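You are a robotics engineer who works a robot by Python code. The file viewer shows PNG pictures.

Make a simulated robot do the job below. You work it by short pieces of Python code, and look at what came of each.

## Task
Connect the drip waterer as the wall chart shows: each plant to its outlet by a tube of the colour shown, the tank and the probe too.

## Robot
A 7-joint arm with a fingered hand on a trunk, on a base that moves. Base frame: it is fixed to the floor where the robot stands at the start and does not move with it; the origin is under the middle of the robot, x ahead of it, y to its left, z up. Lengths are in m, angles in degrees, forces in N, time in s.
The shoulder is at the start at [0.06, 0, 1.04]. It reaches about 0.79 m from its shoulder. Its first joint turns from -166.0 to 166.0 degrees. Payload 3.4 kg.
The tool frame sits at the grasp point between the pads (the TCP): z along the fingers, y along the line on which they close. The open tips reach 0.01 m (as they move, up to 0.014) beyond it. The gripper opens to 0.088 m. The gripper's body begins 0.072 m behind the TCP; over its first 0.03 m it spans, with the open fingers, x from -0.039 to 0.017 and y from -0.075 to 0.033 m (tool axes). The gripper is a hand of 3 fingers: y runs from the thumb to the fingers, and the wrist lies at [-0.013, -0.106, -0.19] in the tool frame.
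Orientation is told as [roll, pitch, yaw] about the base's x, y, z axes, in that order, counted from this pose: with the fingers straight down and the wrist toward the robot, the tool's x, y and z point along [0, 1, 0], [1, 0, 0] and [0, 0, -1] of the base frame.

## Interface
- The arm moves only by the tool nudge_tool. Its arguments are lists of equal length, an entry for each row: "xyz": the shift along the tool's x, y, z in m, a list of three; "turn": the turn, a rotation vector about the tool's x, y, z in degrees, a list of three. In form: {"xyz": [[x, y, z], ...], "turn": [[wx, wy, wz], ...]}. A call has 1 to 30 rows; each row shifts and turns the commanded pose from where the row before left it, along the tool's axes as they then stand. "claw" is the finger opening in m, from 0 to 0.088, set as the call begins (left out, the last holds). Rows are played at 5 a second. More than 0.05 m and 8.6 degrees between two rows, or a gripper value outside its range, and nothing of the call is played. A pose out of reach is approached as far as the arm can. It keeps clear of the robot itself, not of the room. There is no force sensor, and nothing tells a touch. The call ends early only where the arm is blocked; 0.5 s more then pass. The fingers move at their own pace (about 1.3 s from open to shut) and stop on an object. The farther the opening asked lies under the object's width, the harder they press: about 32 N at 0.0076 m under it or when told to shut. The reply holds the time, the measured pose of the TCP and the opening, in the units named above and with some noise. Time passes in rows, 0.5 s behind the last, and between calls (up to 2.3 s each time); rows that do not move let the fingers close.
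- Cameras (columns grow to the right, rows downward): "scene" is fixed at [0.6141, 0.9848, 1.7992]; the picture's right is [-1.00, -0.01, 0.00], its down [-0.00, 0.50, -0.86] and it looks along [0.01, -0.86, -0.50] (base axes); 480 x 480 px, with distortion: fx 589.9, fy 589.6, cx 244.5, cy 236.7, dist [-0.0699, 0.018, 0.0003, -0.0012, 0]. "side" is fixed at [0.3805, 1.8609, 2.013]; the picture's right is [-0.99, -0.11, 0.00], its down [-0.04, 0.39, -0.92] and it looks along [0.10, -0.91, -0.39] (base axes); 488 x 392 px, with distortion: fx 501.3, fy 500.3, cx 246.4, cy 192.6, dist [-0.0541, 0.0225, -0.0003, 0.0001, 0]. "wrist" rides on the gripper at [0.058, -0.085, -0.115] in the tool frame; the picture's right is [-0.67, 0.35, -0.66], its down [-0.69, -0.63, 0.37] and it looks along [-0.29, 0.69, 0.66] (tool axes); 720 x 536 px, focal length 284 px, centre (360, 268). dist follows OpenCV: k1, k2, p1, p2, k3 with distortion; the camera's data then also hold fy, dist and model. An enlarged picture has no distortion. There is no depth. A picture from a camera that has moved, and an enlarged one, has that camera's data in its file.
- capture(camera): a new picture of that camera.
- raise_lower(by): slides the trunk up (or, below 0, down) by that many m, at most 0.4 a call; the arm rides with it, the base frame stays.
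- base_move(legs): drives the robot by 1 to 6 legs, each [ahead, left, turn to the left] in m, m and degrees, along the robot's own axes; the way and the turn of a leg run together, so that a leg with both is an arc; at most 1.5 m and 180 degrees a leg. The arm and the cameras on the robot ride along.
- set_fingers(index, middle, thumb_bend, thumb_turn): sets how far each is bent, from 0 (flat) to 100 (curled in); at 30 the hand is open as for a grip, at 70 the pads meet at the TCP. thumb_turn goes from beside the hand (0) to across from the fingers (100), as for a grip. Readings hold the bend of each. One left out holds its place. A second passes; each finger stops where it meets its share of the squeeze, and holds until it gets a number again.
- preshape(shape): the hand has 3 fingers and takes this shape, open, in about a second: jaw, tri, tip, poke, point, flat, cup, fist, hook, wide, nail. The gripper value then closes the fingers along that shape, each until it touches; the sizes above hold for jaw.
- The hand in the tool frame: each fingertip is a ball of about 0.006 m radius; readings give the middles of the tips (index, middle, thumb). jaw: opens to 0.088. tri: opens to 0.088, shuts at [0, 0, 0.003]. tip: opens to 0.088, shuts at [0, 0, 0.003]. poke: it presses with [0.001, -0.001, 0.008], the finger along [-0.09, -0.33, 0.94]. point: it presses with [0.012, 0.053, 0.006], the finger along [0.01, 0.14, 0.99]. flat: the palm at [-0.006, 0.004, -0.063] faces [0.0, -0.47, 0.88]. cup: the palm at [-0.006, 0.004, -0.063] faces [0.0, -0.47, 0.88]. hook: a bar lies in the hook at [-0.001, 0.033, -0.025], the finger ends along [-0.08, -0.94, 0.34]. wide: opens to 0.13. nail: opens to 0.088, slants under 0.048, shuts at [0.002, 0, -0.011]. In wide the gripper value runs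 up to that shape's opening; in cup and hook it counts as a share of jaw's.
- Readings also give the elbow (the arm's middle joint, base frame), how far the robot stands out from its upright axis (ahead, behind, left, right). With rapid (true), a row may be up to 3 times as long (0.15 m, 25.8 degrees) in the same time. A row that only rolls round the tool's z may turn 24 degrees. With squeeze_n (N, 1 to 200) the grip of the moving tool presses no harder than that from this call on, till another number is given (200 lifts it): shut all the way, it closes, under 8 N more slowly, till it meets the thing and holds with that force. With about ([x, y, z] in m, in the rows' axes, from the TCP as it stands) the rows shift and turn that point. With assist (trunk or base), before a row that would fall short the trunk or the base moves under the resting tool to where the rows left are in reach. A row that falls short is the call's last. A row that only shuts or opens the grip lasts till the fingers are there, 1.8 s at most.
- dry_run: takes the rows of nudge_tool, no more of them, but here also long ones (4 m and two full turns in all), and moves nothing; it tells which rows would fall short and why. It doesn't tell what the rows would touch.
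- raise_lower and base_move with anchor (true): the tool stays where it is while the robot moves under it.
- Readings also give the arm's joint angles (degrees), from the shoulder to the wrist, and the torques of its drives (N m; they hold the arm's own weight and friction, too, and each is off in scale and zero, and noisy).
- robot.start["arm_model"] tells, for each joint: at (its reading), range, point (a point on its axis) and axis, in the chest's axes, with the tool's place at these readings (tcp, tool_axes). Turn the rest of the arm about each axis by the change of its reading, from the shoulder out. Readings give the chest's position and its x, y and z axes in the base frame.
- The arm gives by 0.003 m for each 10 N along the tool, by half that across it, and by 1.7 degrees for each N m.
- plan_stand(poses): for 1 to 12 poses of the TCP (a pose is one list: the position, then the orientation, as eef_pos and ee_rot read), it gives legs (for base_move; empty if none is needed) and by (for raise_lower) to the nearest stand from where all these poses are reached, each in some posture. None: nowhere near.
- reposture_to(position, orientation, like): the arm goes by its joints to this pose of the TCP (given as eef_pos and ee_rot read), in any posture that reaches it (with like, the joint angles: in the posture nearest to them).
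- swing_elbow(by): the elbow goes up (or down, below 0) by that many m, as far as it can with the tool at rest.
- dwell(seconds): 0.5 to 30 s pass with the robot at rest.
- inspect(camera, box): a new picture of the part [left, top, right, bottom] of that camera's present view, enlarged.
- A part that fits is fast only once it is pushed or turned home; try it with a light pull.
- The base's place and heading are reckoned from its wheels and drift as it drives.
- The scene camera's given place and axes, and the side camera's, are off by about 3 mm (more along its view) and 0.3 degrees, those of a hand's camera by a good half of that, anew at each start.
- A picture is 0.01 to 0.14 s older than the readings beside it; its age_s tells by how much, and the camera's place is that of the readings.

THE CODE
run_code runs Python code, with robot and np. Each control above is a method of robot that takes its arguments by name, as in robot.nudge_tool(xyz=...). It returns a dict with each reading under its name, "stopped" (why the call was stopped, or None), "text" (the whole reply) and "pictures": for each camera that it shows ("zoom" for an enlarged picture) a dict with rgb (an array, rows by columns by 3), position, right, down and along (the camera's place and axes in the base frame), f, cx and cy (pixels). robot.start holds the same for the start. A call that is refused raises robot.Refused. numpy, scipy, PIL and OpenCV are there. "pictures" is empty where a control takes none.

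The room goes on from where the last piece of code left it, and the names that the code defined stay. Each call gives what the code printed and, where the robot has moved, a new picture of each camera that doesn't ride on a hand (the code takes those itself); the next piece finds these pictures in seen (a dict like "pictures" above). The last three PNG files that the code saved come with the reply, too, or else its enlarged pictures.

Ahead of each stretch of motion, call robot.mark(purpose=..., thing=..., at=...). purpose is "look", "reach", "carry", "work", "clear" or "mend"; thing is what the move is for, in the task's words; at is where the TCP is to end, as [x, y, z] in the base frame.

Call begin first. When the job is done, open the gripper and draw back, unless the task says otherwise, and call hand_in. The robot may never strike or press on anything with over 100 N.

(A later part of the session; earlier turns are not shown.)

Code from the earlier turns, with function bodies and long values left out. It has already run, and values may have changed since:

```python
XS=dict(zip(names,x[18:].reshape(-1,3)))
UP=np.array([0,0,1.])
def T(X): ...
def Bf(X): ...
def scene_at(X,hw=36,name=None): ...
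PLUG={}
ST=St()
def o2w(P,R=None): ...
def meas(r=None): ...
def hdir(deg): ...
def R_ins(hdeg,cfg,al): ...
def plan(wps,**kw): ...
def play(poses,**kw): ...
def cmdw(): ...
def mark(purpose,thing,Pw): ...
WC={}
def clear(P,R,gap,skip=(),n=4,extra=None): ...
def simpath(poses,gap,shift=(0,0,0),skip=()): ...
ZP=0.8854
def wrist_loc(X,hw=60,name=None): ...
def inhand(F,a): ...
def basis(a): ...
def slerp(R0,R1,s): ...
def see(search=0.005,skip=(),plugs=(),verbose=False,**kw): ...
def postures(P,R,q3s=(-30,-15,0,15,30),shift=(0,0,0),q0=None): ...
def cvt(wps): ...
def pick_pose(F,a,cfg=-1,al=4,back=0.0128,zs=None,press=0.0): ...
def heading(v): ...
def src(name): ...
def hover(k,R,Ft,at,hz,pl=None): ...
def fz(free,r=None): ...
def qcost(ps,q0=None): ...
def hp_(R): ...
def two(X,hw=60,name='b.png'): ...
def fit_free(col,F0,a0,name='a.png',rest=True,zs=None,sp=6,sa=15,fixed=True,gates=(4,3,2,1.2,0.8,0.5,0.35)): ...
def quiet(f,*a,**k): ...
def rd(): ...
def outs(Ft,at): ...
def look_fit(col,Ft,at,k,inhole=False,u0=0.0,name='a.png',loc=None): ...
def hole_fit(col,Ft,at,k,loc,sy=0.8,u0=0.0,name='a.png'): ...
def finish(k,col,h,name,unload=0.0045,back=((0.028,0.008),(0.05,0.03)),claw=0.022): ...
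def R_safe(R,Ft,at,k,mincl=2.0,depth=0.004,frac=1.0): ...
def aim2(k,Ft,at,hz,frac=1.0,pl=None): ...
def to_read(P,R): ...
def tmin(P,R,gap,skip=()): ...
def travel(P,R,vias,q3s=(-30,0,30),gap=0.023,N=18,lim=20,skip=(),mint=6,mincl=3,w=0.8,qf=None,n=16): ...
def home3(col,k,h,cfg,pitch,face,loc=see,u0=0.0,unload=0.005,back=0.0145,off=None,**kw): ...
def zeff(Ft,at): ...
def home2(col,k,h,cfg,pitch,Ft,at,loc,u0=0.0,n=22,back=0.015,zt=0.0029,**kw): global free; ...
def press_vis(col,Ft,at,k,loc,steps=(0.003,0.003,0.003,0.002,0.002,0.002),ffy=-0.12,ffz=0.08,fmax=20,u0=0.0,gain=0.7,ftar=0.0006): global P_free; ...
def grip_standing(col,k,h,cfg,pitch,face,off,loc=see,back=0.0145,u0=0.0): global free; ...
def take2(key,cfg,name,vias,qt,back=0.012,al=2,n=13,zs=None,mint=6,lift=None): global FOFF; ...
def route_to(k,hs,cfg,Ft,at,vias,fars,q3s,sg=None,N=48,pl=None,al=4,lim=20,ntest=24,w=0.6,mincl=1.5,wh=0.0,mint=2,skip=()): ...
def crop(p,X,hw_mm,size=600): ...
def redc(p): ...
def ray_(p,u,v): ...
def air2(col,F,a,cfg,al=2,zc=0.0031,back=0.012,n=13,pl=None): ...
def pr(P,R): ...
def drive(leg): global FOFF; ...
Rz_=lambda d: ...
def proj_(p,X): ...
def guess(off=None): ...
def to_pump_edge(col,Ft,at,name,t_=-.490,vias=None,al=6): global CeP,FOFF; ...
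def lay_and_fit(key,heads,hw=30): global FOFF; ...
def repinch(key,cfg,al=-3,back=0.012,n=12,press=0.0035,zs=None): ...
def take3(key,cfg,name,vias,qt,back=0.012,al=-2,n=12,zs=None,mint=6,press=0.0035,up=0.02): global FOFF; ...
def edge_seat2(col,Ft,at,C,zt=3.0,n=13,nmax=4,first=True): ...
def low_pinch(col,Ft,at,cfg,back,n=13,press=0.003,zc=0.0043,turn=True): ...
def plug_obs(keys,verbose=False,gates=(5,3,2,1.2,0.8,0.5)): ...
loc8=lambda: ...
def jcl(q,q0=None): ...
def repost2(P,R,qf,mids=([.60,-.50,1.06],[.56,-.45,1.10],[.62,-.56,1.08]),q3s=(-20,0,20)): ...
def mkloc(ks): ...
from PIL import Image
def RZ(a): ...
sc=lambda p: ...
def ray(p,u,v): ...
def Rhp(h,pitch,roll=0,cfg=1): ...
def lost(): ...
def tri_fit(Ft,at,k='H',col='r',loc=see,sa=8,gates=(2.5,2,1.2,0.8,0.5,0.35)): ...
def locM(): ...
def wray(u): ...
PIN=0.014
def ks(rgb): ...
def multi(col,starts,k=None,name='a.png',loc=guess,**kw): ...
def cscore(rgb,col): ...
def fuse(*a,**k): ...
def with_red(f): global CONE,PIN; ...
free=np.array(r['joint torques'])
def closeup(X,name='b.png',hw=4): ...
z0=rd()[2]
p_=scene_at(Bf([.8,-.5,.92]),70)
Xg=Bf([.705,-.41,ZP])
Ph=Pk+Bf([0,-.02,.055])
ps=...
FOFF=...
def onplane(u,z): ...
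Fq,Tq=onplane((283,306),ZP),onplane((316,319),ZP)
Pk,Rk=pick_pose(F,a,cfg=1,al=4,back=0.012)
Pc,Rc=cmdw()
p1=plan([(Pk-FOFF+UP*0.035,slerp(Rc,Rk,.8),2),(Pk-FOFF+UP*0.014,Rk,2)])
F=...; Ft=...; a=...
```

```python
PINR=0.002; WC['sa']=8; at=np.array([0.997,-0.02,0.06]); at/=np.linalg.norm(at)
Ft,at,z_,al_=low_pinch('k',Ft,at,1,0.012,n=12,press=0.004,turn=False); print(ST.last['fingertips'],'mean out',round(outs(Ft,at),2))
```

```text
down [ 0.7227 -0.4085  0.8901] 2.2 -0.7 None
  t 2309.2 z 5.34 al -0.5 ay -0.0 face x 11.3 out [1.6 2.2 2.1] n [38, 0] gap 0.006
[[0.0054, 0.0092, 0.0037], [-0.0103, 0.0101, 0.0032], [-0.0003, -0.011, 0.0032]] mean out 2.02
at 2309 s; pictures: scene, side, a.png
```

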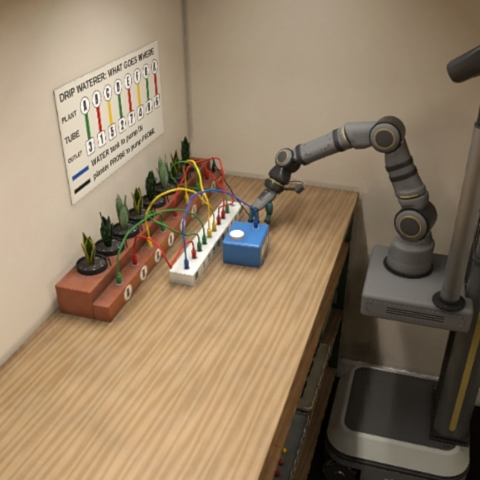

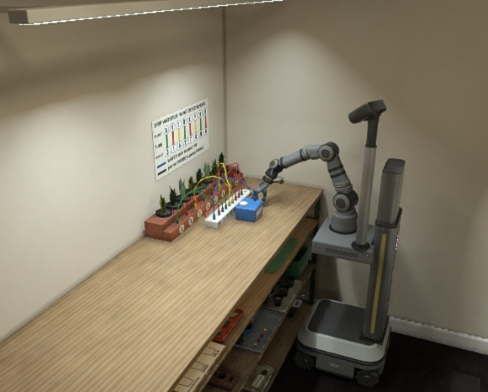

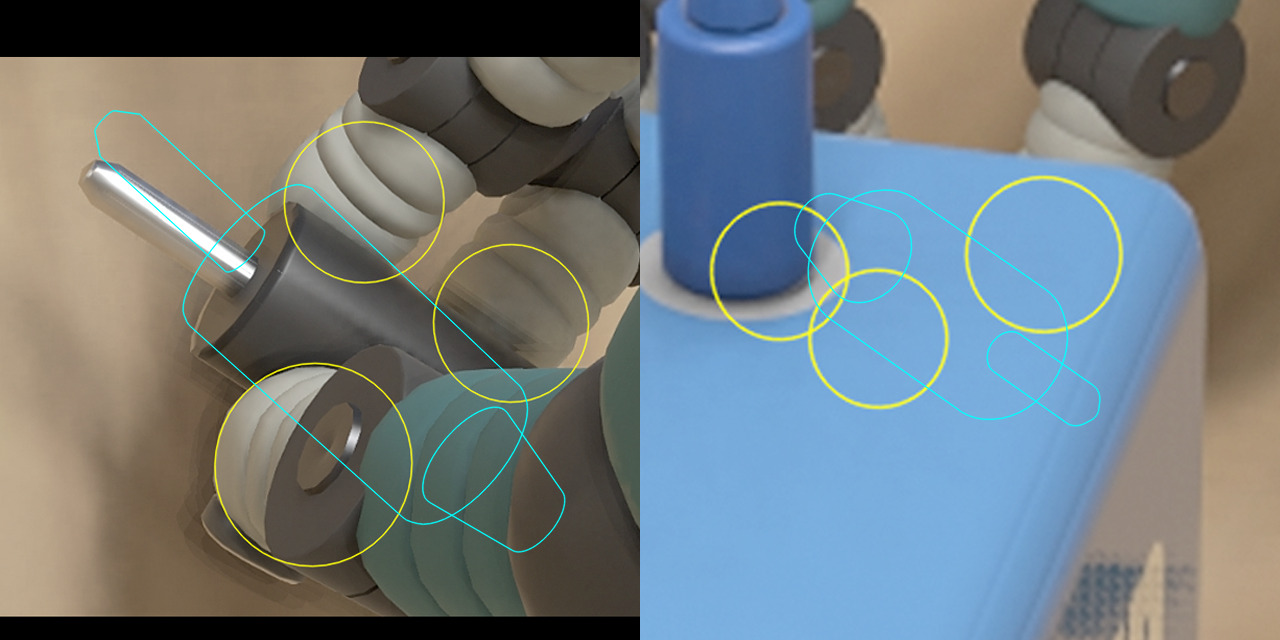

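```python
Ft,at=multi('k',[((-1.5,-0.7,5.5),(1,-0.03,0.14)),((-2,-0.7,6.3),(1,-0.06,0.1))])
```

```text
[-2.1 -0.8  4.5] [ 0.98 -0.1   0.16] [48, 0] 38
   [-2.2 -0.7  4.7] [ 0.98 -0.11  0.15] [46, 0] 36
[-2.  -0.9  4.3] [ 0.98 -0.1   0.16] [48, 0] mean out 1.09
at 2309 s; pictures: a.png
```

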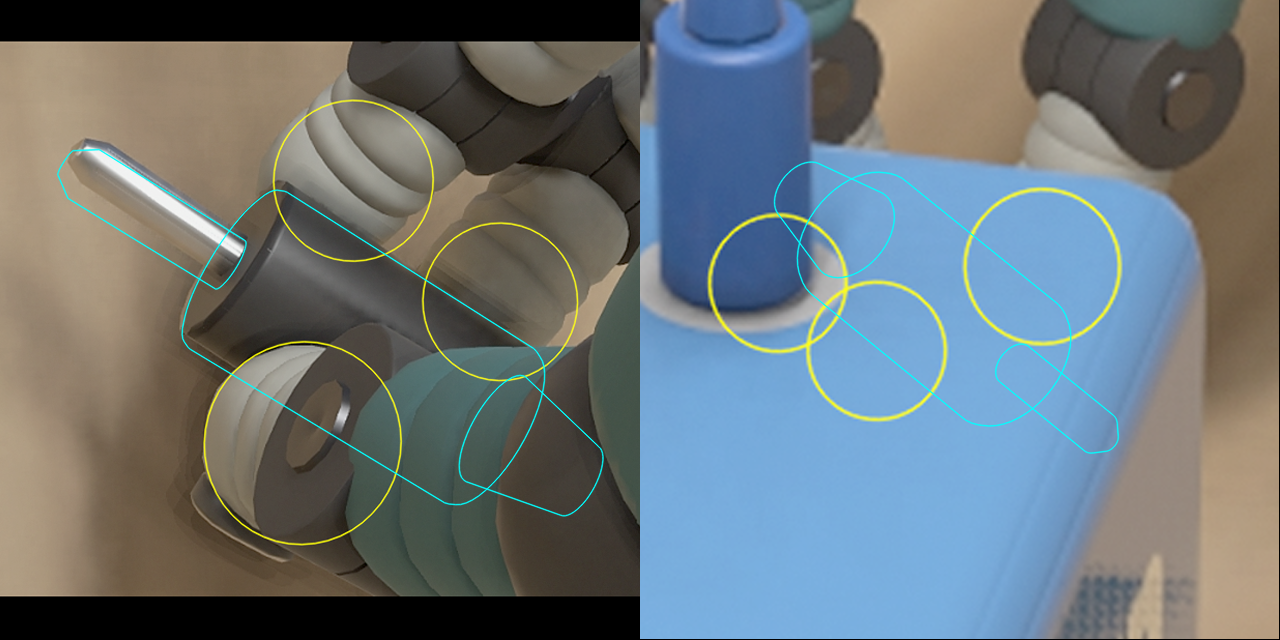

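```python
exec(src('edges').replace("p['_img']=cv2.GaussianBlur(np.asarray(p['rgb']).astype(np.float32),(0,0),1.0)","p['_img']=cv2.GaussianBlur(np.minimum(np.asarray(p['rgb']).astype(np.float32),150 if col=='k' else 255),(0,0),1.0)"))
a1=np.array([1,-0.06,0.12]); a1/=np.linalg.norm(a1); Ft,at=multi('k',[((-2,-0.8,4.6),a1)])
quiet(guess)
vias=[(0.3,Bf([.755,-.455,.925])),(0.6,Bf([.785,-.52,.965])),(0.85,Bf([.825,-.52,.957]))]
ps=route_to('PR',[-18,-25],1,Ft,at,vias,[Bf([.82,-.52,.92]),Bf([.88,-.6,.9]),Bf([.9,-.62,.9])],q3s=(-20,0,20),al=7,N=20,ntest=8,mint=0)
if ps:
    for p in ps[-8:]: print(np.round(T(p[0]),3),np.round(T(p[1]@at),2))
```

```text
[-2.9 -0.4  4.7] [ 0.97 -0.01  0.24] [77, 0] 53
[-3.   0.3  5.6] [0.93 0.07 0.36] [81, 0] mean out 2.66
[(-25, [28, 20, 20, 113, -46, -26, -51]), (-25, [10, 19, 0, 113, -49, -30, -43]), (-18, [31, 21, 20, 111, -65, -31, -38]), (-18, [13, 20, 0, 111, -64, -36, -34]), (-25, [-8, 20, -20, 113, -50, -34, -37]), (-18, [-4, 21, -20, 111, -62, -41, -30])]
no route [((-3.2, 'mid-tube8'), (4.0, 'g2', 'mid')), ((-3.2, 'mid-tube8'), (4.0, 'g2', 'mid')), ((-3.2, 'mid-tube8'), (4.0, 'g2', 'mid')), ((-3.2, 'mid-tube8'), (4.0, 'g2', 'mid')), ((-3.2, 'mid-tube8'), (4.0, 'g2', 'mid')), (-18, 17, 0.0, [-66, -20, -50]), ((-3.2, 'mid-tube8'), (4.0, 'g2', 'mid')), (-18, 28, 0.0, [-42, -7, -87]), ((-3.2, 'mid-tube8'), (4.0, 'g2', 'mid')), (-18, 12, 0.0, [-65, -32, -38])]
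at 2309 s; pictures: a.png
```

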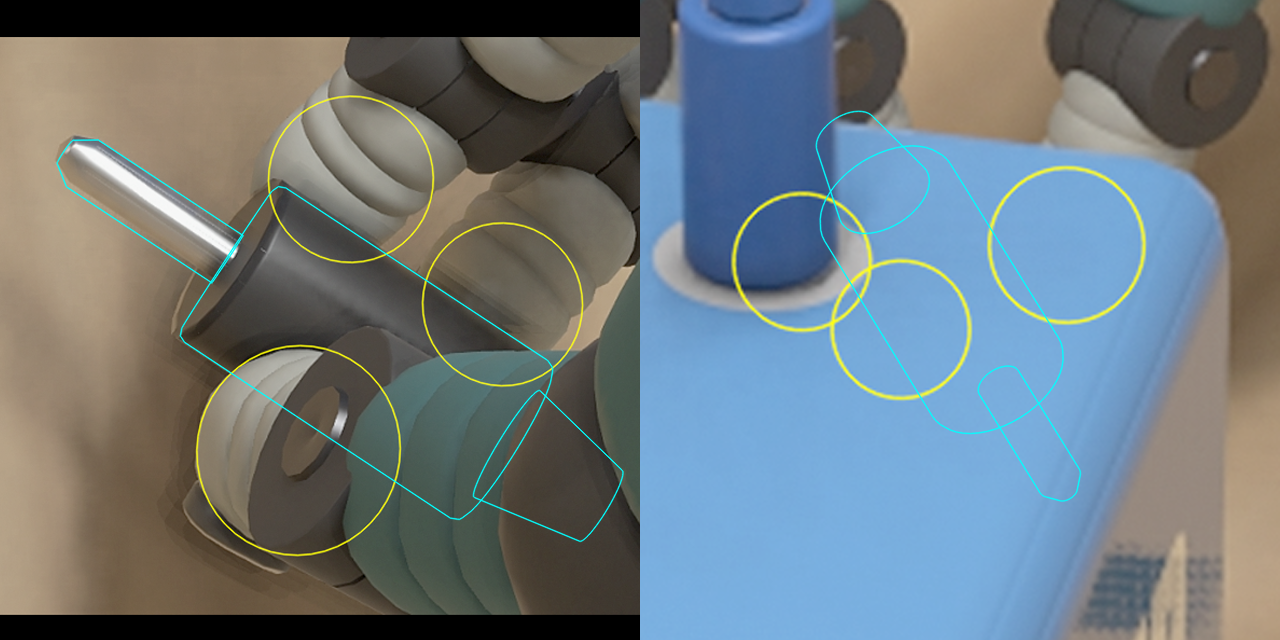

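```python
at=np.array([1,-0.05,0.125]); at/=np.linalg.norm(at); Ft=np.array([-0.0022,-0.0008,0.0046])+0.012*at
for h_ in (-10,0,10,20):
    R_=R_ins(h_,1,10); P_=XS['PR']-R_@Ft; print(h_,clear(P_+UP*0.008,R_,0.019,n=4),[np.round(q).astype(int).tolist() for q in postures(P_,R_,q3s=(0,))][:1])
quiet(guess); Pw,Rw=WC['tool']; res_=[]
for h_ in (0,8):
    Rend=R_safe(R_ins(h_,1,7),Ft,at,'PR',mincl=1.0,depth=0.003); Pend=hover('PR',Rend,Ft,at,0.006)+Bf([-.022,-.022,.002])
    for f1,f2 in ((.3,.75),(.45,.85)):
        p1=plan(cvt([(Bf([.75,-.45,.922]),slerp(Rw,Rend,f1*.5),3),(Bf([.775,-.50,.952]),slerp(Rw,Rend,f2*.8),4),(Pend+Bf([-.012,-.005,.004]),Rend,4),(Pend,Rend,1.5)])); q_=qcost(p1); print(h_,f1,np.round(q_[:4],3),q_[4],simpath(p1,0.008)[1][:2]); res_.append(p1)
```

```text
-10 [('mid-plug8', 3.4), ('mid-tube8', 6.2), ('cam-table', 6.7), ('itip-pump', 6.9)] [[18, 30, 0, 111, -57, -56, -51]]
0 [('cam-table', 6.7), ('itip-pump', 6.9), ('index-pump', 7.3), ('mid-plug8', 8.7)] [[21, 34, 0, 103, -72, -63, -43]]
10 [('cam-table', 6.7), ('itip-pump', 6.9), ('index-pump', 7.3), ('thumb-pump', 10.8)] [[24, 39, 0, 94, -83, -71, -37]]
20 [('cam-table', 6.7), ('itip-pump', 6.9), ('index-pump', 7.3), ('thumb-pump', 10.8)] [[26, 46, 0, 82, -92, -80, -31]]
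0 0.3 [ 43.157 604.974  38.843   0.156] [-33, 85, -88, 107, 164, 110, -172] [('cam-table', 14.3), ('mtip-table', 20.7)]
0 0.45 [ 48.253 606.196  37.607   0.153] [-33, 85, -88, 107, 164, 110, -172] [('cam-table', 14.3), ('mtip-table', 20.9)]
8 0.3 [ 58.598 516.644  29.91    0.152] [82, 85, 87, 98, 1, 30, -172] [('arm-rwall', 5.4), ('cam-table', 14.4)]
8 0.45 [ 14.987 347.199  41.071   0.158] [66, 45, 49, 99, 73, 52, -172] [('arm-rwall', 5.6), ('cam-table', 14.4)]
at 2309 s; pictures: none, as the robot has not moved
```

```python
XS['PRh']=XS['PR']+Bf([-.018,-.024,.002])
vias=[(0.3,Bf([.75,-.45,.93])),(0.6,Bf([.775,-.505,.968])),(0.85,Bf([.805,-.525,.96]))]
ps=route_to('PRh',[-6],1,Ft,at,vias,[Bf([.82,-.52,.92]),Bf([.88,-.6,.9]),Bf([.9,-.62,.9])],q3s=(0,20),al=7,N=14,ntest=5,mint=0,sg=-1); XS.pop('PRh')
if ps:
    for p in ps[::3]: print(np.round(T(p[0]),3),np.round(T(p[1]@at),2))
```

```text
[(-6, [41, 30, 20, 111, -70, -58, -50]), (-6, [24, 28, 0, 111, -65, -65, -47])]
h -6 cost 1.31 rot 115 2.9 s end clear [('cam-table', -0.4), ('itip-pump', 10.5), ('index-pump', 10.7)] tilt [-0.4 -0.2]
plug [(137, 4), (136, 5), (135, 6), (137, 24), (142, 41), (141, 53), (137, 62), (151, 72), (-179, 80), (-135, 84), (150, 90), (-156, 90)]
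out [0.25 0.26 0.27 0.42 0.55 0.63 0.69 0.75 0.77 0.72 0.63 0.59]
qcost (np.float64(19.894093936555816), np.float64(429.0845467894094), np.float64(4.522591930753273), 8.301401080866027e-05, [43, 31, 22, 110, -71, -57, -50])
sim (22, [('cam-table', 11.0), ('mtip-table', 19.9), ('itip-pump', 22.8), ('index-pump', 22.9), ('mid-table', 24.8)], [43, 31, 22, 110, -71, -57, -50], 0.0001)
tubes {'g3': ('mid', 162.8), 'y1': ('mid', 100.6), 'g1': ('mid', 200.2), 'b1': ('index', 70.7), 'y2': ('mid', 129.2), 'r2': ('mid', 54.9), 'g2': ('mid', 46.0)}
[ 0.713 -0.402  0.909] [-0.74  0.67 -0.06]
[ 0.732 -0.429  0.925] [-0.7   0.7  -0.11]
[ 0.741 -0.446  0.937] [-0.67  0.62 -0.42]
[ 0.75  -0.467  0.953] [-0.55  0.45 -0.7 ]
[ 0.763 -0.495  0.97 ] [-0.32  0.29 -0.9 ]
[ 0.777 -0.51   0.968] [-0.2   0.04 -0.98]
[ 0.793 -0.515  0.962] [-0.04 -0.04 -1.  ]
[ 0.808 -0.509  0.953] [ 0. -0. -1.]
at 2309 s; pictures: none, as the robot has not moved
```

```python
mark('carry','black plug into pump PROBE',XS['PR']+UP*0.03); r=quiet(play,ps); print(r['stopped'],r['joint angles'],r['finger_gap'],r['fingertips'])
Image.fromarray(robot.capture(camera='wrist')['pictures']['wrist']['rgb']).save('c.png')
two(XS['PR']+UP*0.03,26,'b.png')
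```

```text
None [81.5, 64.1, 74.4, 109.8, -101.9, -20.9, -53.4] 0.006 [[0.0032, 0.0077, 0.0044], [-0.0091, 0.0104, 0.0028], [-0.0003, -0.011, 0.0032]]
at 2315 s; pictures: scene, side, c.png, b.png
```

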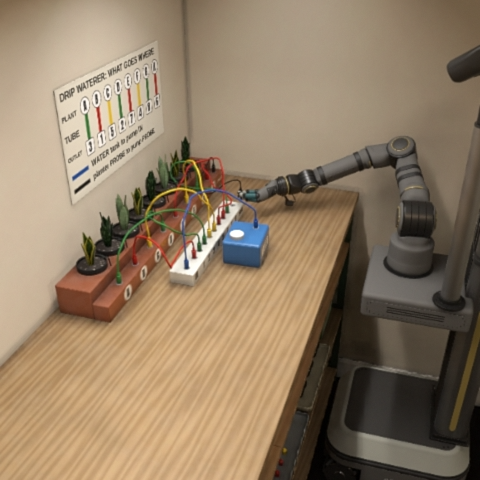

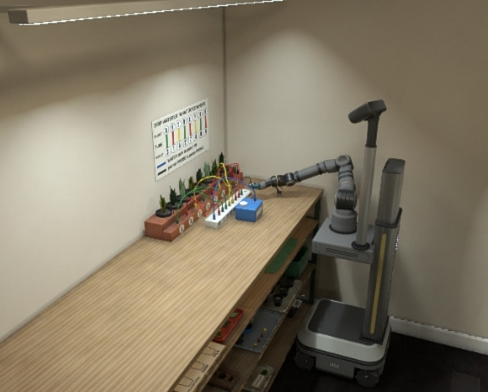

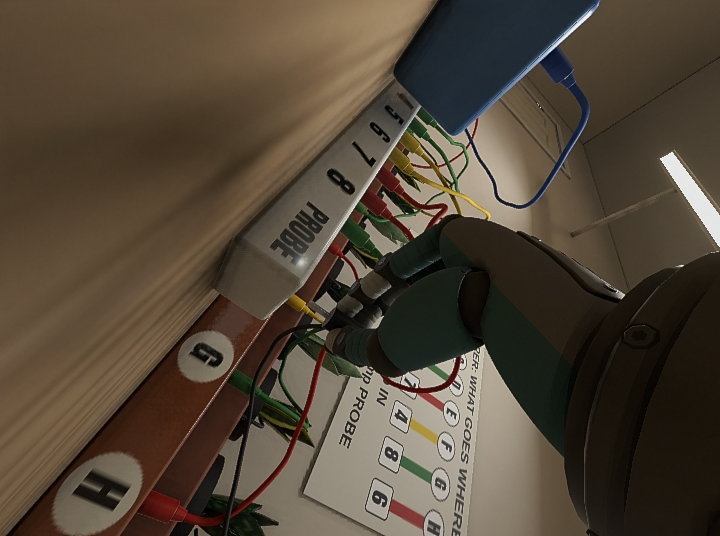

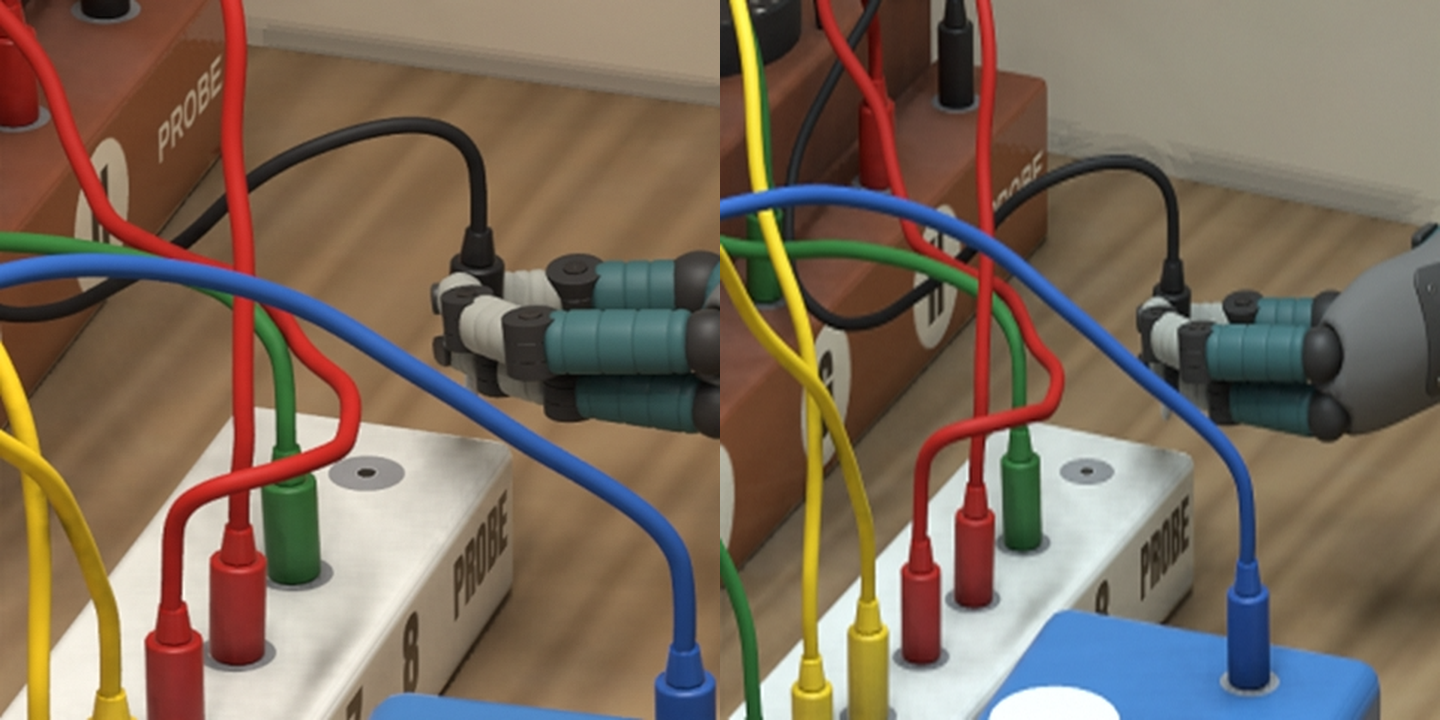

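```python
locR=with_red(lambda:see(plugs=('8','7','G','H'),sp=.002,skip=('PR',))); locR(); print([o[0] for o in WC['obs']])
WC['sa']=6; WC['spin']=False
Ft,at,e=look_fit('k',Ft,at,'PR',loc=locR); print(hp_(WC['tool'][1]),clear(*WC['tool'],0.008,n=3))
```

```text
loc ['p8', 'p7', 'pG', 'pH'] cost 5.7 tool-reading mm [-1.7 -0.8 -3.2] tool-cmd [-2.8 -1.3 -4.1] sd [0.52 0.53 0.36] rot [-0.09 -0.02 -0.17]
['p8', 'p7', 'pG', 'pH']
  tip [-16.38 -26.22   6.15] tilt [4.7 0.7] Mt [-2.1 -0.6  5.7] al 11.8 [70, 50] 8.7 t-c [-3.5 -2.1 -3. ] gap 0.006
[-6, 7, 3, -6] [('cam-table', 8.0), ('itip-pump', 19.8), ('index-pump', 20.1)]
at 2315 s; pictures: a.png
```

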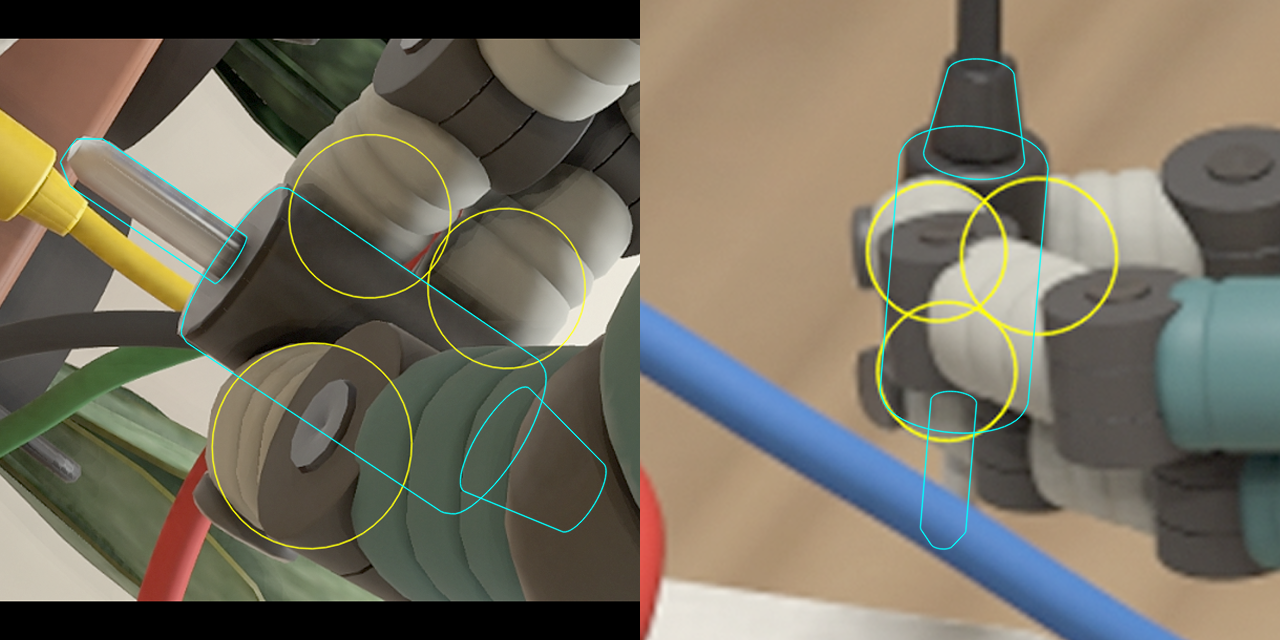

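```python
M_=Ft-0.012*at; at=at+np.array([0,0,-0.03]); at/=np.linalg.norm(at); Ft=M_+0.012*at
mark('work','black plug into pump PROBE',XS['PR']+UP*0.018); P2,R2=aim2('PR',Ft,at,0.003); p1=plan([(P2+UP*0.002+Bf([-.003,-.004,0]),R2,3),(P2,R2,1)]); print(qcost(p1)); r=quiet(play,p1); free=np.array(r['joint torques']); print(r['joint angles'],r['fingertips'])
WC['spin']=True; Ft,at,e=look_fit('k',Ft,at,'PR',loc=locR); print([o[0] for o in WC['obs']],hp_(WC['tool'][1]),clear(*WC['tool'],0.008,n=3)); closeup(XS['PR']+UP*0.012)
```

```text
(np.float64(1.4342936795833268), np.float64(22.01113691246954), np.float64(14.94570634260722), 4.5526133976657064e-05, [76, 64, 76, 108, -99, -15, -54])
[76.1, 65.0, 75.8, 107.4, -99.9, -14.6, -53.6] [[0.0032, 0.0077, 0.0044], [-0.0091, 0.0104, 0.0028], [-0.0003, -0.011, 0.0032]]
  tip [ 2.03 -0.11  4.02] tilt [-0.  -2.2] Mt [-2.1 -0.3  5.6] al 10.4 [68, 29] 7.8 t-c [-1.4 -1.6 -2. ] gap 0.0057
['p8', 'p7', 'pG'] [-6, 10, 2, -6] [('mid-tube8', 10.8), ('mid-plug8', 11.6), ('cam-table', 14.9)]
at 2316 s; pictures: scene, side, a.png, b.png
```

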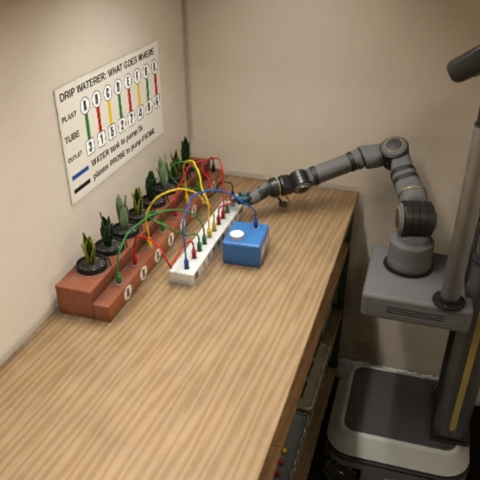

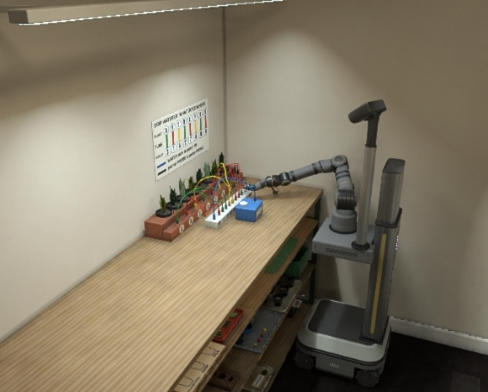

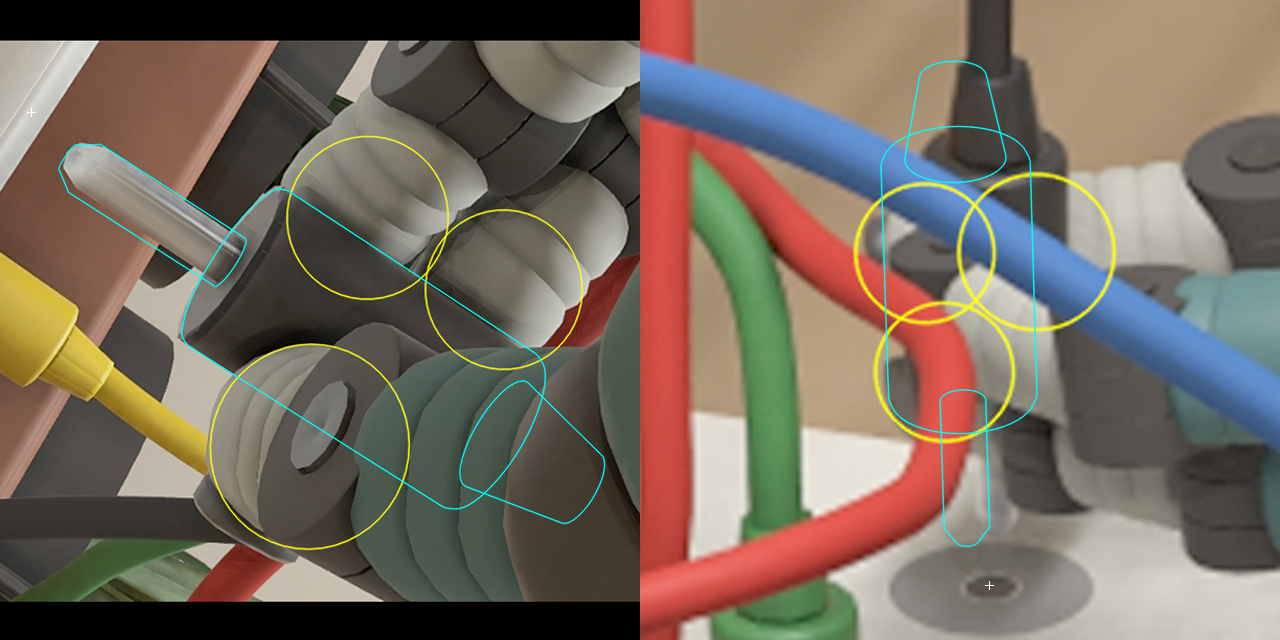

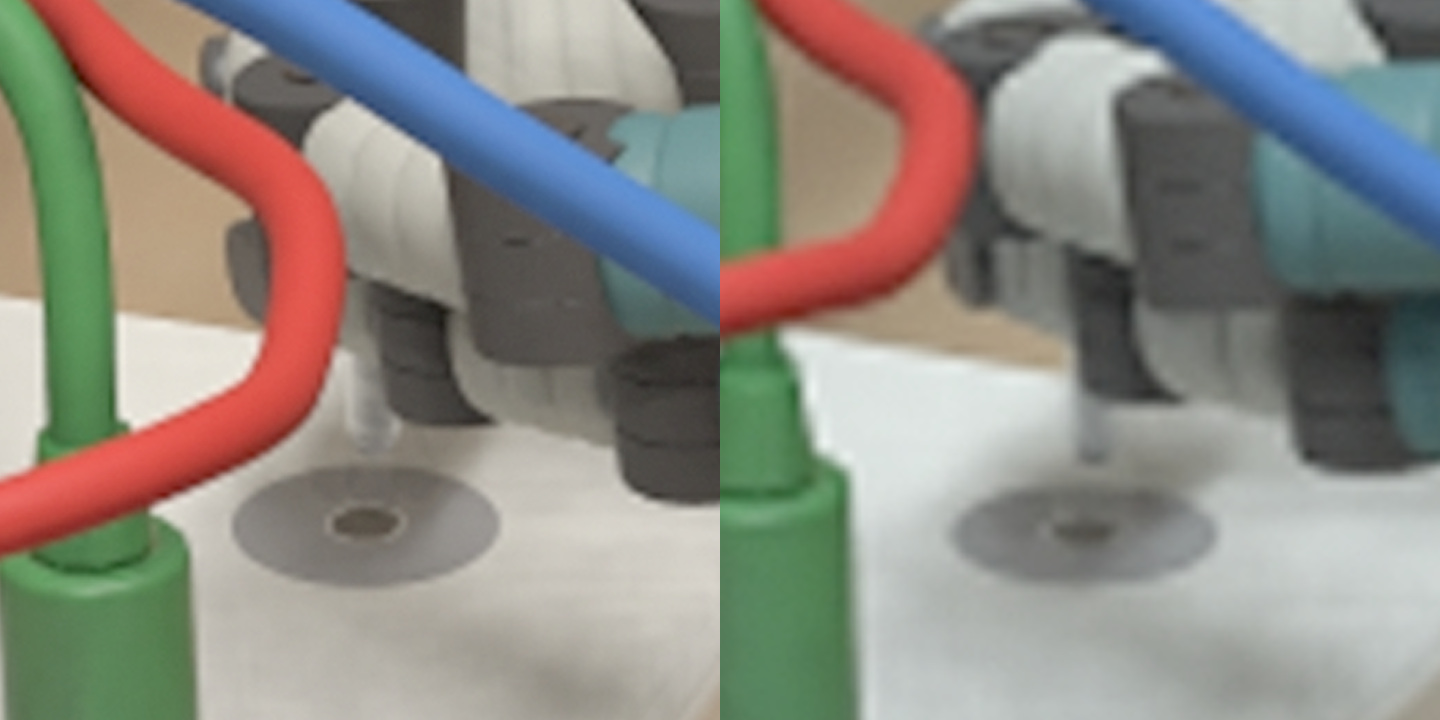

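```python
def tip3(sv,dv,k='PR',loc=None):
    """sv,dv: tip minus hole in the close-ups, mm (right, up)"""
    quiet(loc or locR); Pw,Rw=WC['tool']; cam=Pw+Rw@np.array([0.058,-0.085,-0.115]); X=Pw+Rw@(Ft+PIN*at); d=(X-cam)/np.linalg.norm(X-cam); e1,e2=basis(d); A=[];b=[]
    for u in (e1,e2): A.append(u/0.5); b.append(u@(X-XS[k])*1000/0.5)
    for c,v,s in ((np.array([0.6141,0.9848,1.7992]),sv,0.2),(np.array([0.3805,1.8609,2.013]),dv,0.35)):
        d=(XS[k]-c)/np.linalg.norm(XS[k]-c); r_=np.array([-1.,-0.01,0]) if s==0.2 else np.array([-.99,-.11,0]); r_=r_-d*(d@r_); r_/=np.linalg.norm(r_); u=np.cross(r_,d); u*=np.sign(u[2])
        A+= [r_/s,u/(s*1.5)]; b+=[v[0]/s,v[1]/(s*1.5)]
    A=np.array(A); b=np.array(b); e=np.linalg.lstsq(A,b,rcond=None)[0]; print('wrist alone',np.round(T(X-XS[k])*1000,1),'all',np.round(T(e),2),'res',np.round(A@e-b,1)); return e/1000
e=tip3((0.5,4.45),(0.67,4.45))
```

```text
wrist alone [1.5 0.1 3. ] all [-0.12 -1.38  3.95] res [ 2.2 -1.4  0.  -1.2 -0.1 -0.6]
at 2316 s; pictures: 9954_zoom.png, 9955_zoom.png, 9956_zoom.png
```

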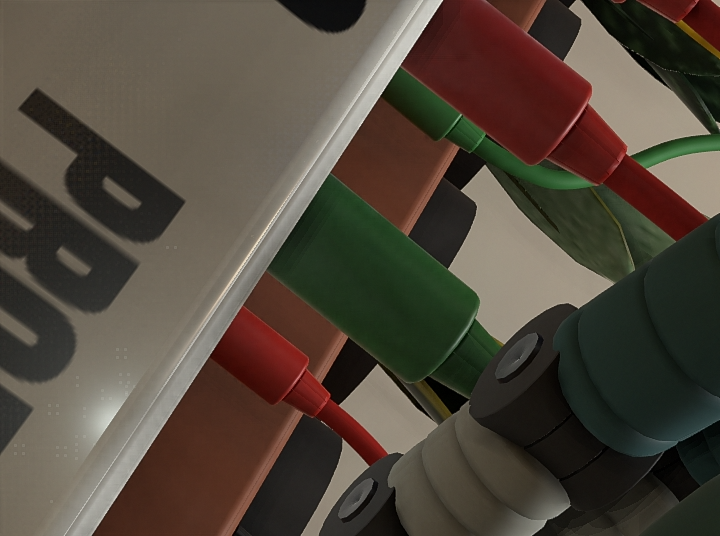

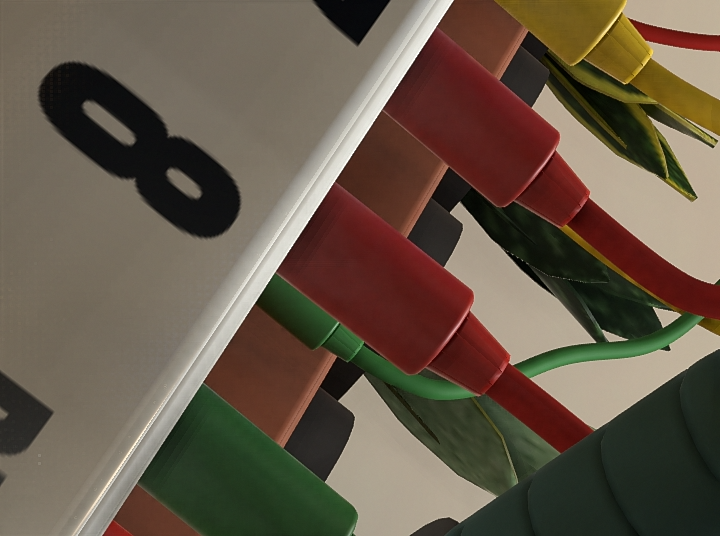

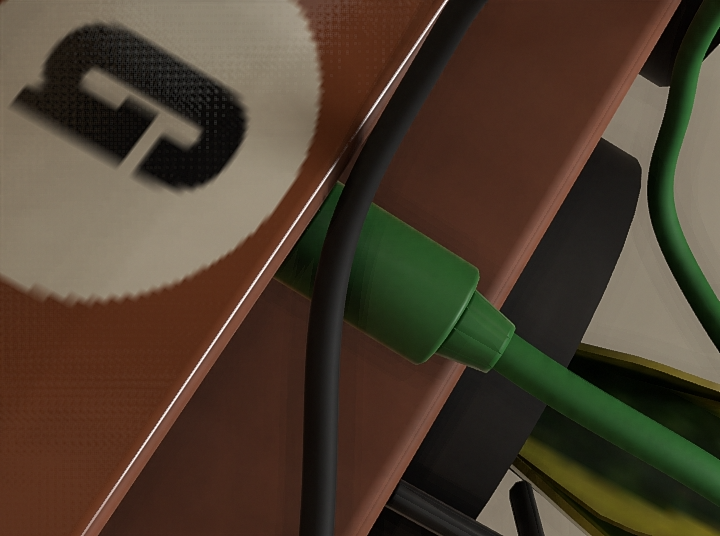

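```python
Pc,Rc=cmdw(); e_=Bf([0.0,-1.2,0])/1000
r=quiet(play,plan([(Pc-e_-UP*0.002,Rc,1.5),(Pc-e_-UP*0.0065,Rc,2)])); print(rd(),np.round((rd()-T(cmdw()[0]))*1000,1),fz(free),r['fingertips'],r['finger_gap'])
closeup(XS['PR']+UP*0.012)
quiet(guess); p_=wrist_loc(XS['PR']+UP*0.01,50); Image.fromarray(p_['rgb']).save('a.png')
```

```text
[ 0.8393 -0.4913  0.9431] [-0.8 -0.1 -1. ] [ 3.9  0.6 -0.6] [[0.0032, 0.0077, 0.0044], [-0.0091, 0.0104, 0.0028], [-0.0003, -0.011, 0.0032]] 0.0057
at 2318 s; pictures: scene, side, b.png, a.png
```

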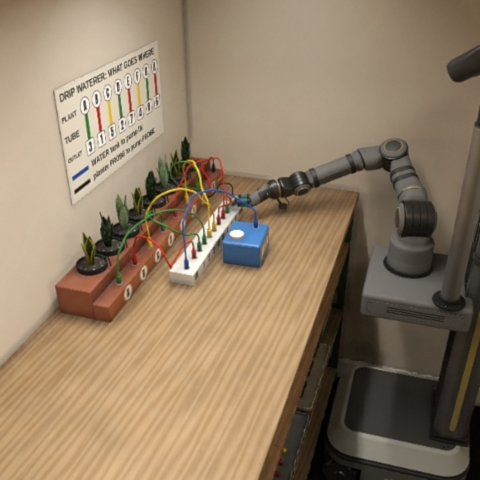

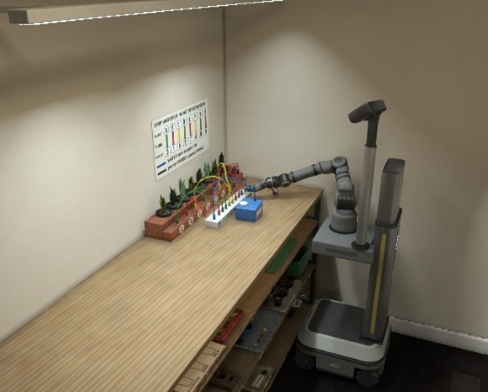

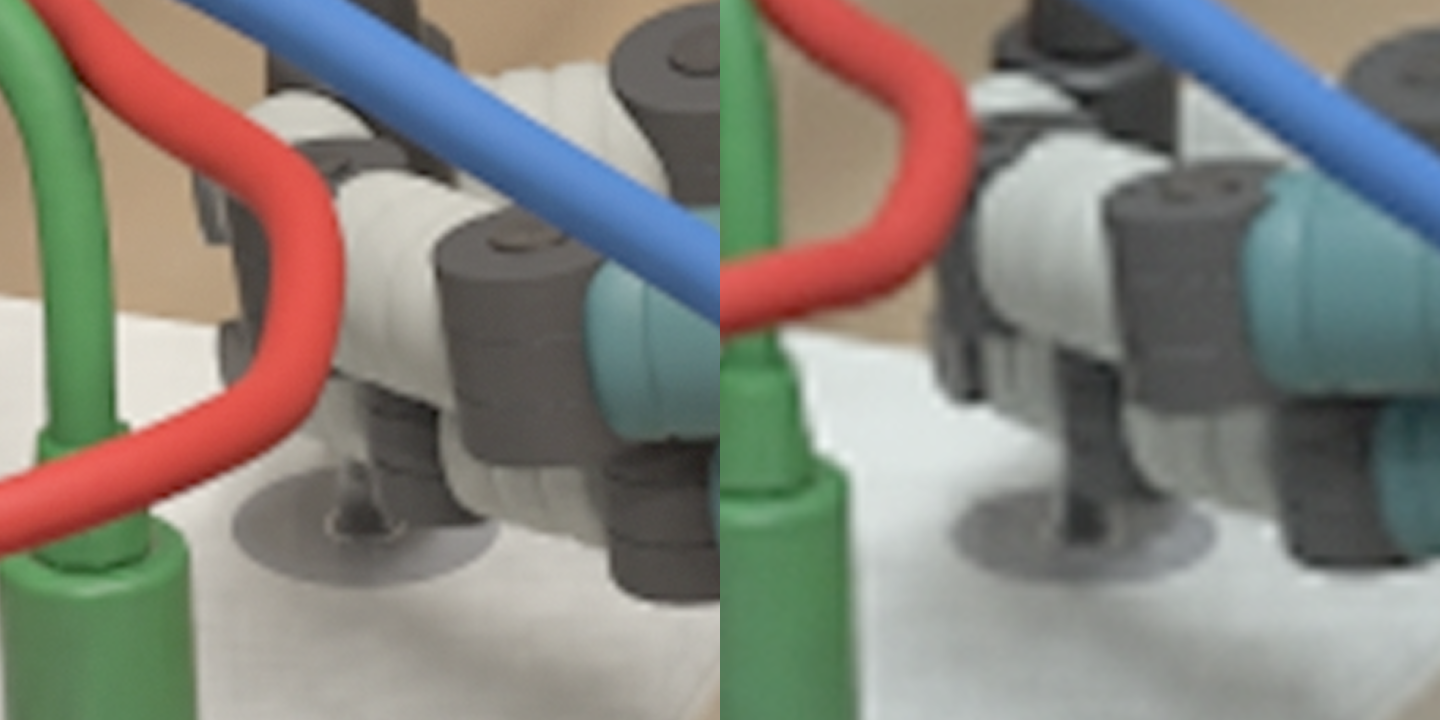

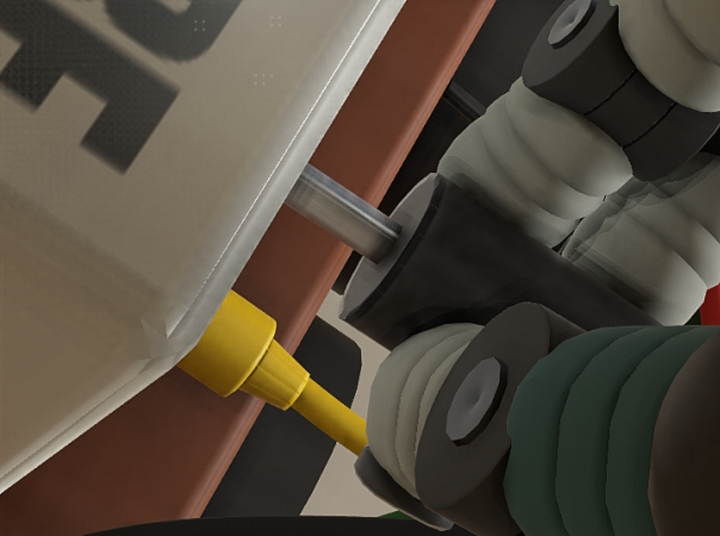

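```python
WC['spin']=False; WC['sa']=4
for s_ in (0.003,0.0025):
    z0=rd()[2]; Pc,Rc=cmdw(); r=quiet(play,plan([(Pc-UP*s_,Rc,2)])); f_=fz(free); print(round((rd()[2]-z0)*1000,1),rd(),f_,r['fingertips'],r['finger_gap'])
    if f_[2]>4.5: break
Ft,at,a,face=hole_fit('k',Ft,at,'PR',locR); print([o[0] for o in WC['obs']],np.round(T(WC['tool'][0]-cmdw()[0])*1000,1),np.round(T(WC['tool'][0]-o2w(*meas())[0])*1000,1),clear(*WC['tool'],0.008,n=3)); closeup(XS['PR']+UP*0.018)
```

```text
-3.7 [ 0.8395 -0.4909  0.9394] [-0.3  0.1  3.2] [[0.0032, 0.0077, 0.0044], [-0.0091, 0.0104, 0.0028], [-0.0004, -0.0109, 0.0034]] 0.0057
-0.2 [ 0.8396 -0.4904  0.9392] [7.2 1.3 4.3] [[0.0032, 0.0077, 0.0044], [-0.0091, 0.0104, 0.0028], [-0.0004, -0.0109, 0.0034]] 0.0057
   face 9.1 tilt [ 1.1 -6.9] Mt [-2.3 -0.8  4.1] al 12.0 [23, 17] 3.6
['p7', 'pG'] [-2.4 -0.5  0.5] [-1.9 -1.4 -0.1] [('cam-table', 5.1), ('mid-plug8', 6.8), ('itip-pump', 8.2)]
at 2320 s; pictures: scene, side, a.png, b.png
```

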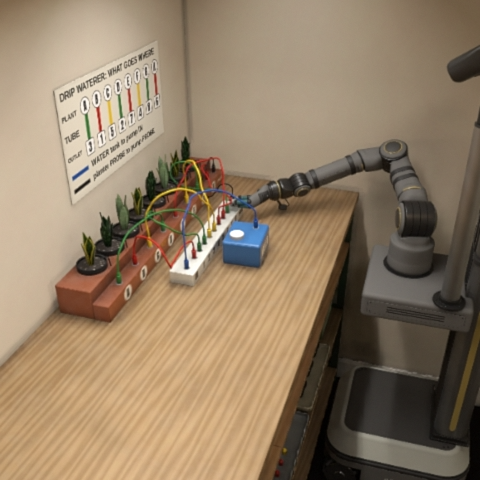

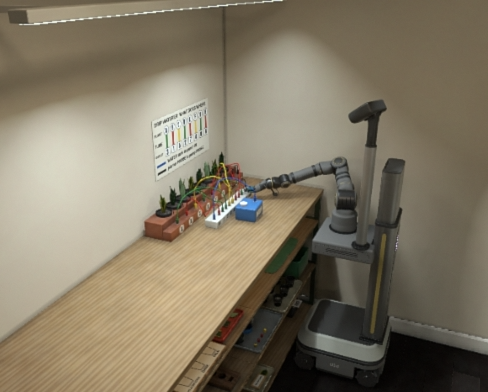

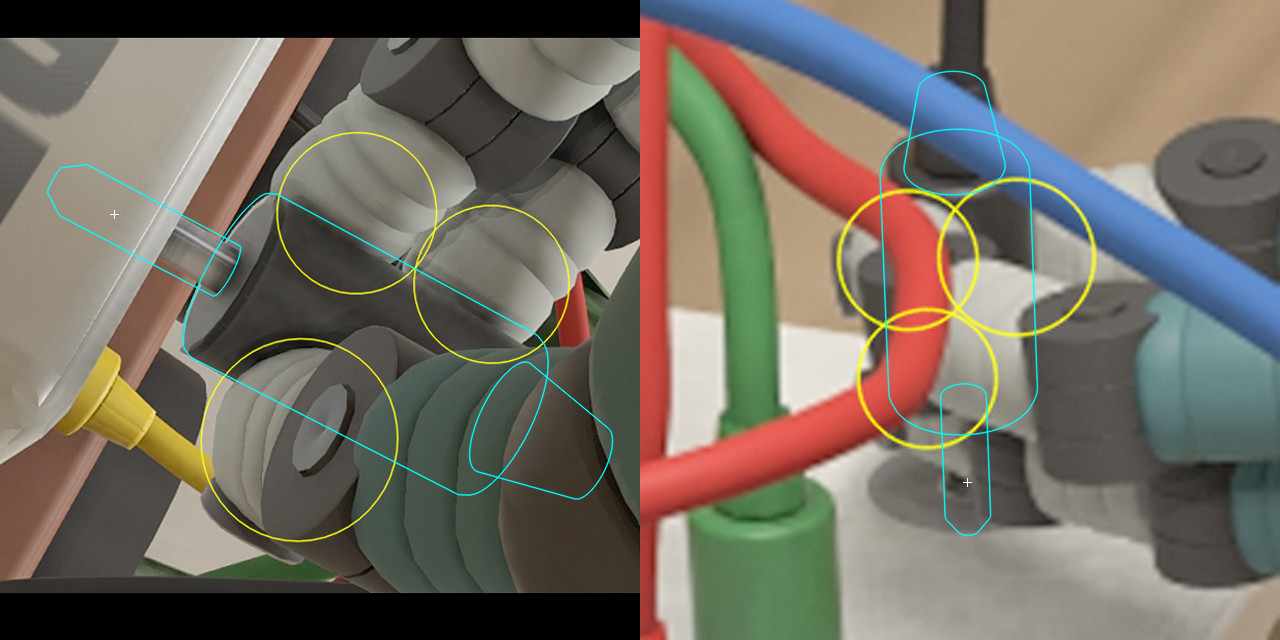

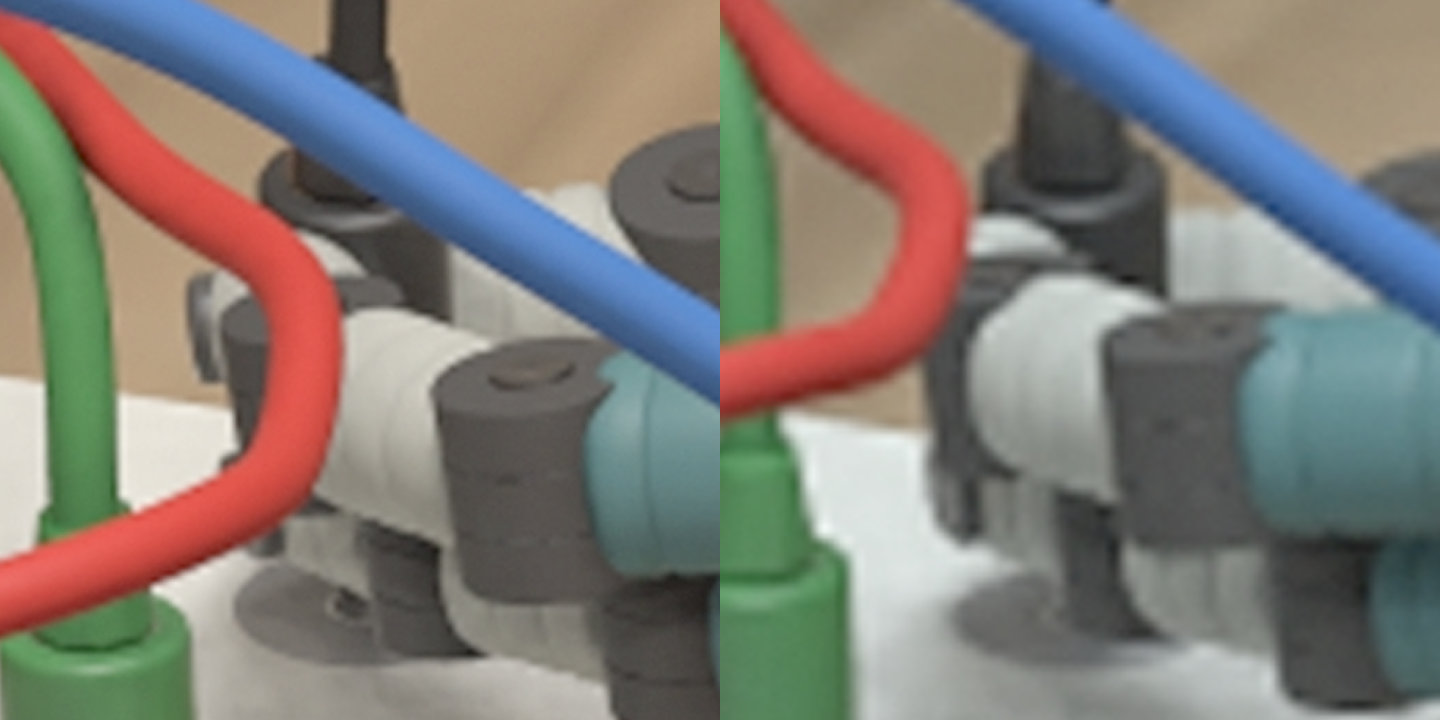

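```python
Pc,Rc=cmdw(); Pf=Pc+UP*0.003; Gc=Pf+Rc@np.array([-0.0021,-0.0004,0.0054]); Rn=R_ins(-4,1,14.5); Pn=Gc+UP*0.0025-Rn@np.array([-0.002,-0.0008,0.0038]); print(hp_(Rc),hp_(Rn),np.round(T(Pn-Pf)*1000,1),clear(Pn+Bf([-.0025,-.001,-.012]),Rn,0.008,n=4))
r=quiet(play,plan([(Pf,Rc,2),(Pn,Rn,3)]),claw=0.019,squeeze_n=7); free=np.array(r['joint torques']); print(r['joint angles'])
quiet(locR); print([o[0] for o in WC['obs']],'t-c',np.round(T(WC['tool'][0]-cmdw()[0])*1000,1)); Ft,at=inhand(XS['PR']+UP*0.0087,-UP); print('expected G',np.round((Ft-0.0145*at)*1000,1))
Ft,at=quiet(fuse,'k',Ft,at,k='PR',gates=(2.5,2,1.5,1.2,0.8,0.5,0.35),wpin=False,sy=3,sv=1.0,su=1.0,sa=3,inhole=True); Pw,Rw=WC['tool']
print('G',np.round((Ft-0.0145*at)*1000,1),'face',np.round(T(Pw+Rw@Ft-XS['PR'])*1000,1),'tilt',np.round(np.degrees(T(Rw@at)[:2]),1),WC['ne'],'t-c',np.round(T(Pw-cmdw()[0])*1000,1))
```

```text
[-5, 10, 2, -6] [-4, 15, 0, -4] [1.5 0.1 2.6] [('itip-pump', 0.8), ('index-pump', 1.8), ('ttip-pump', 4.6), ('thumb-pump', 5.1)]
[71.5, 55.2, 68.5, 104.5, -106.6, -20.1, -37.5]
['p8', 'p7'] t-c [ 0.2  0.9 -2.6]
expected G [-1.5 -5.5  0.7]
G [-0.3 -4.  -1.3] face [-1.2  0.4 10. ] tilt [ 5.2 -0.5] [74, 15] t-c [-0.2 -0.2 -0.8]
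at 2322 s; pictures: scene, side, a.png
```

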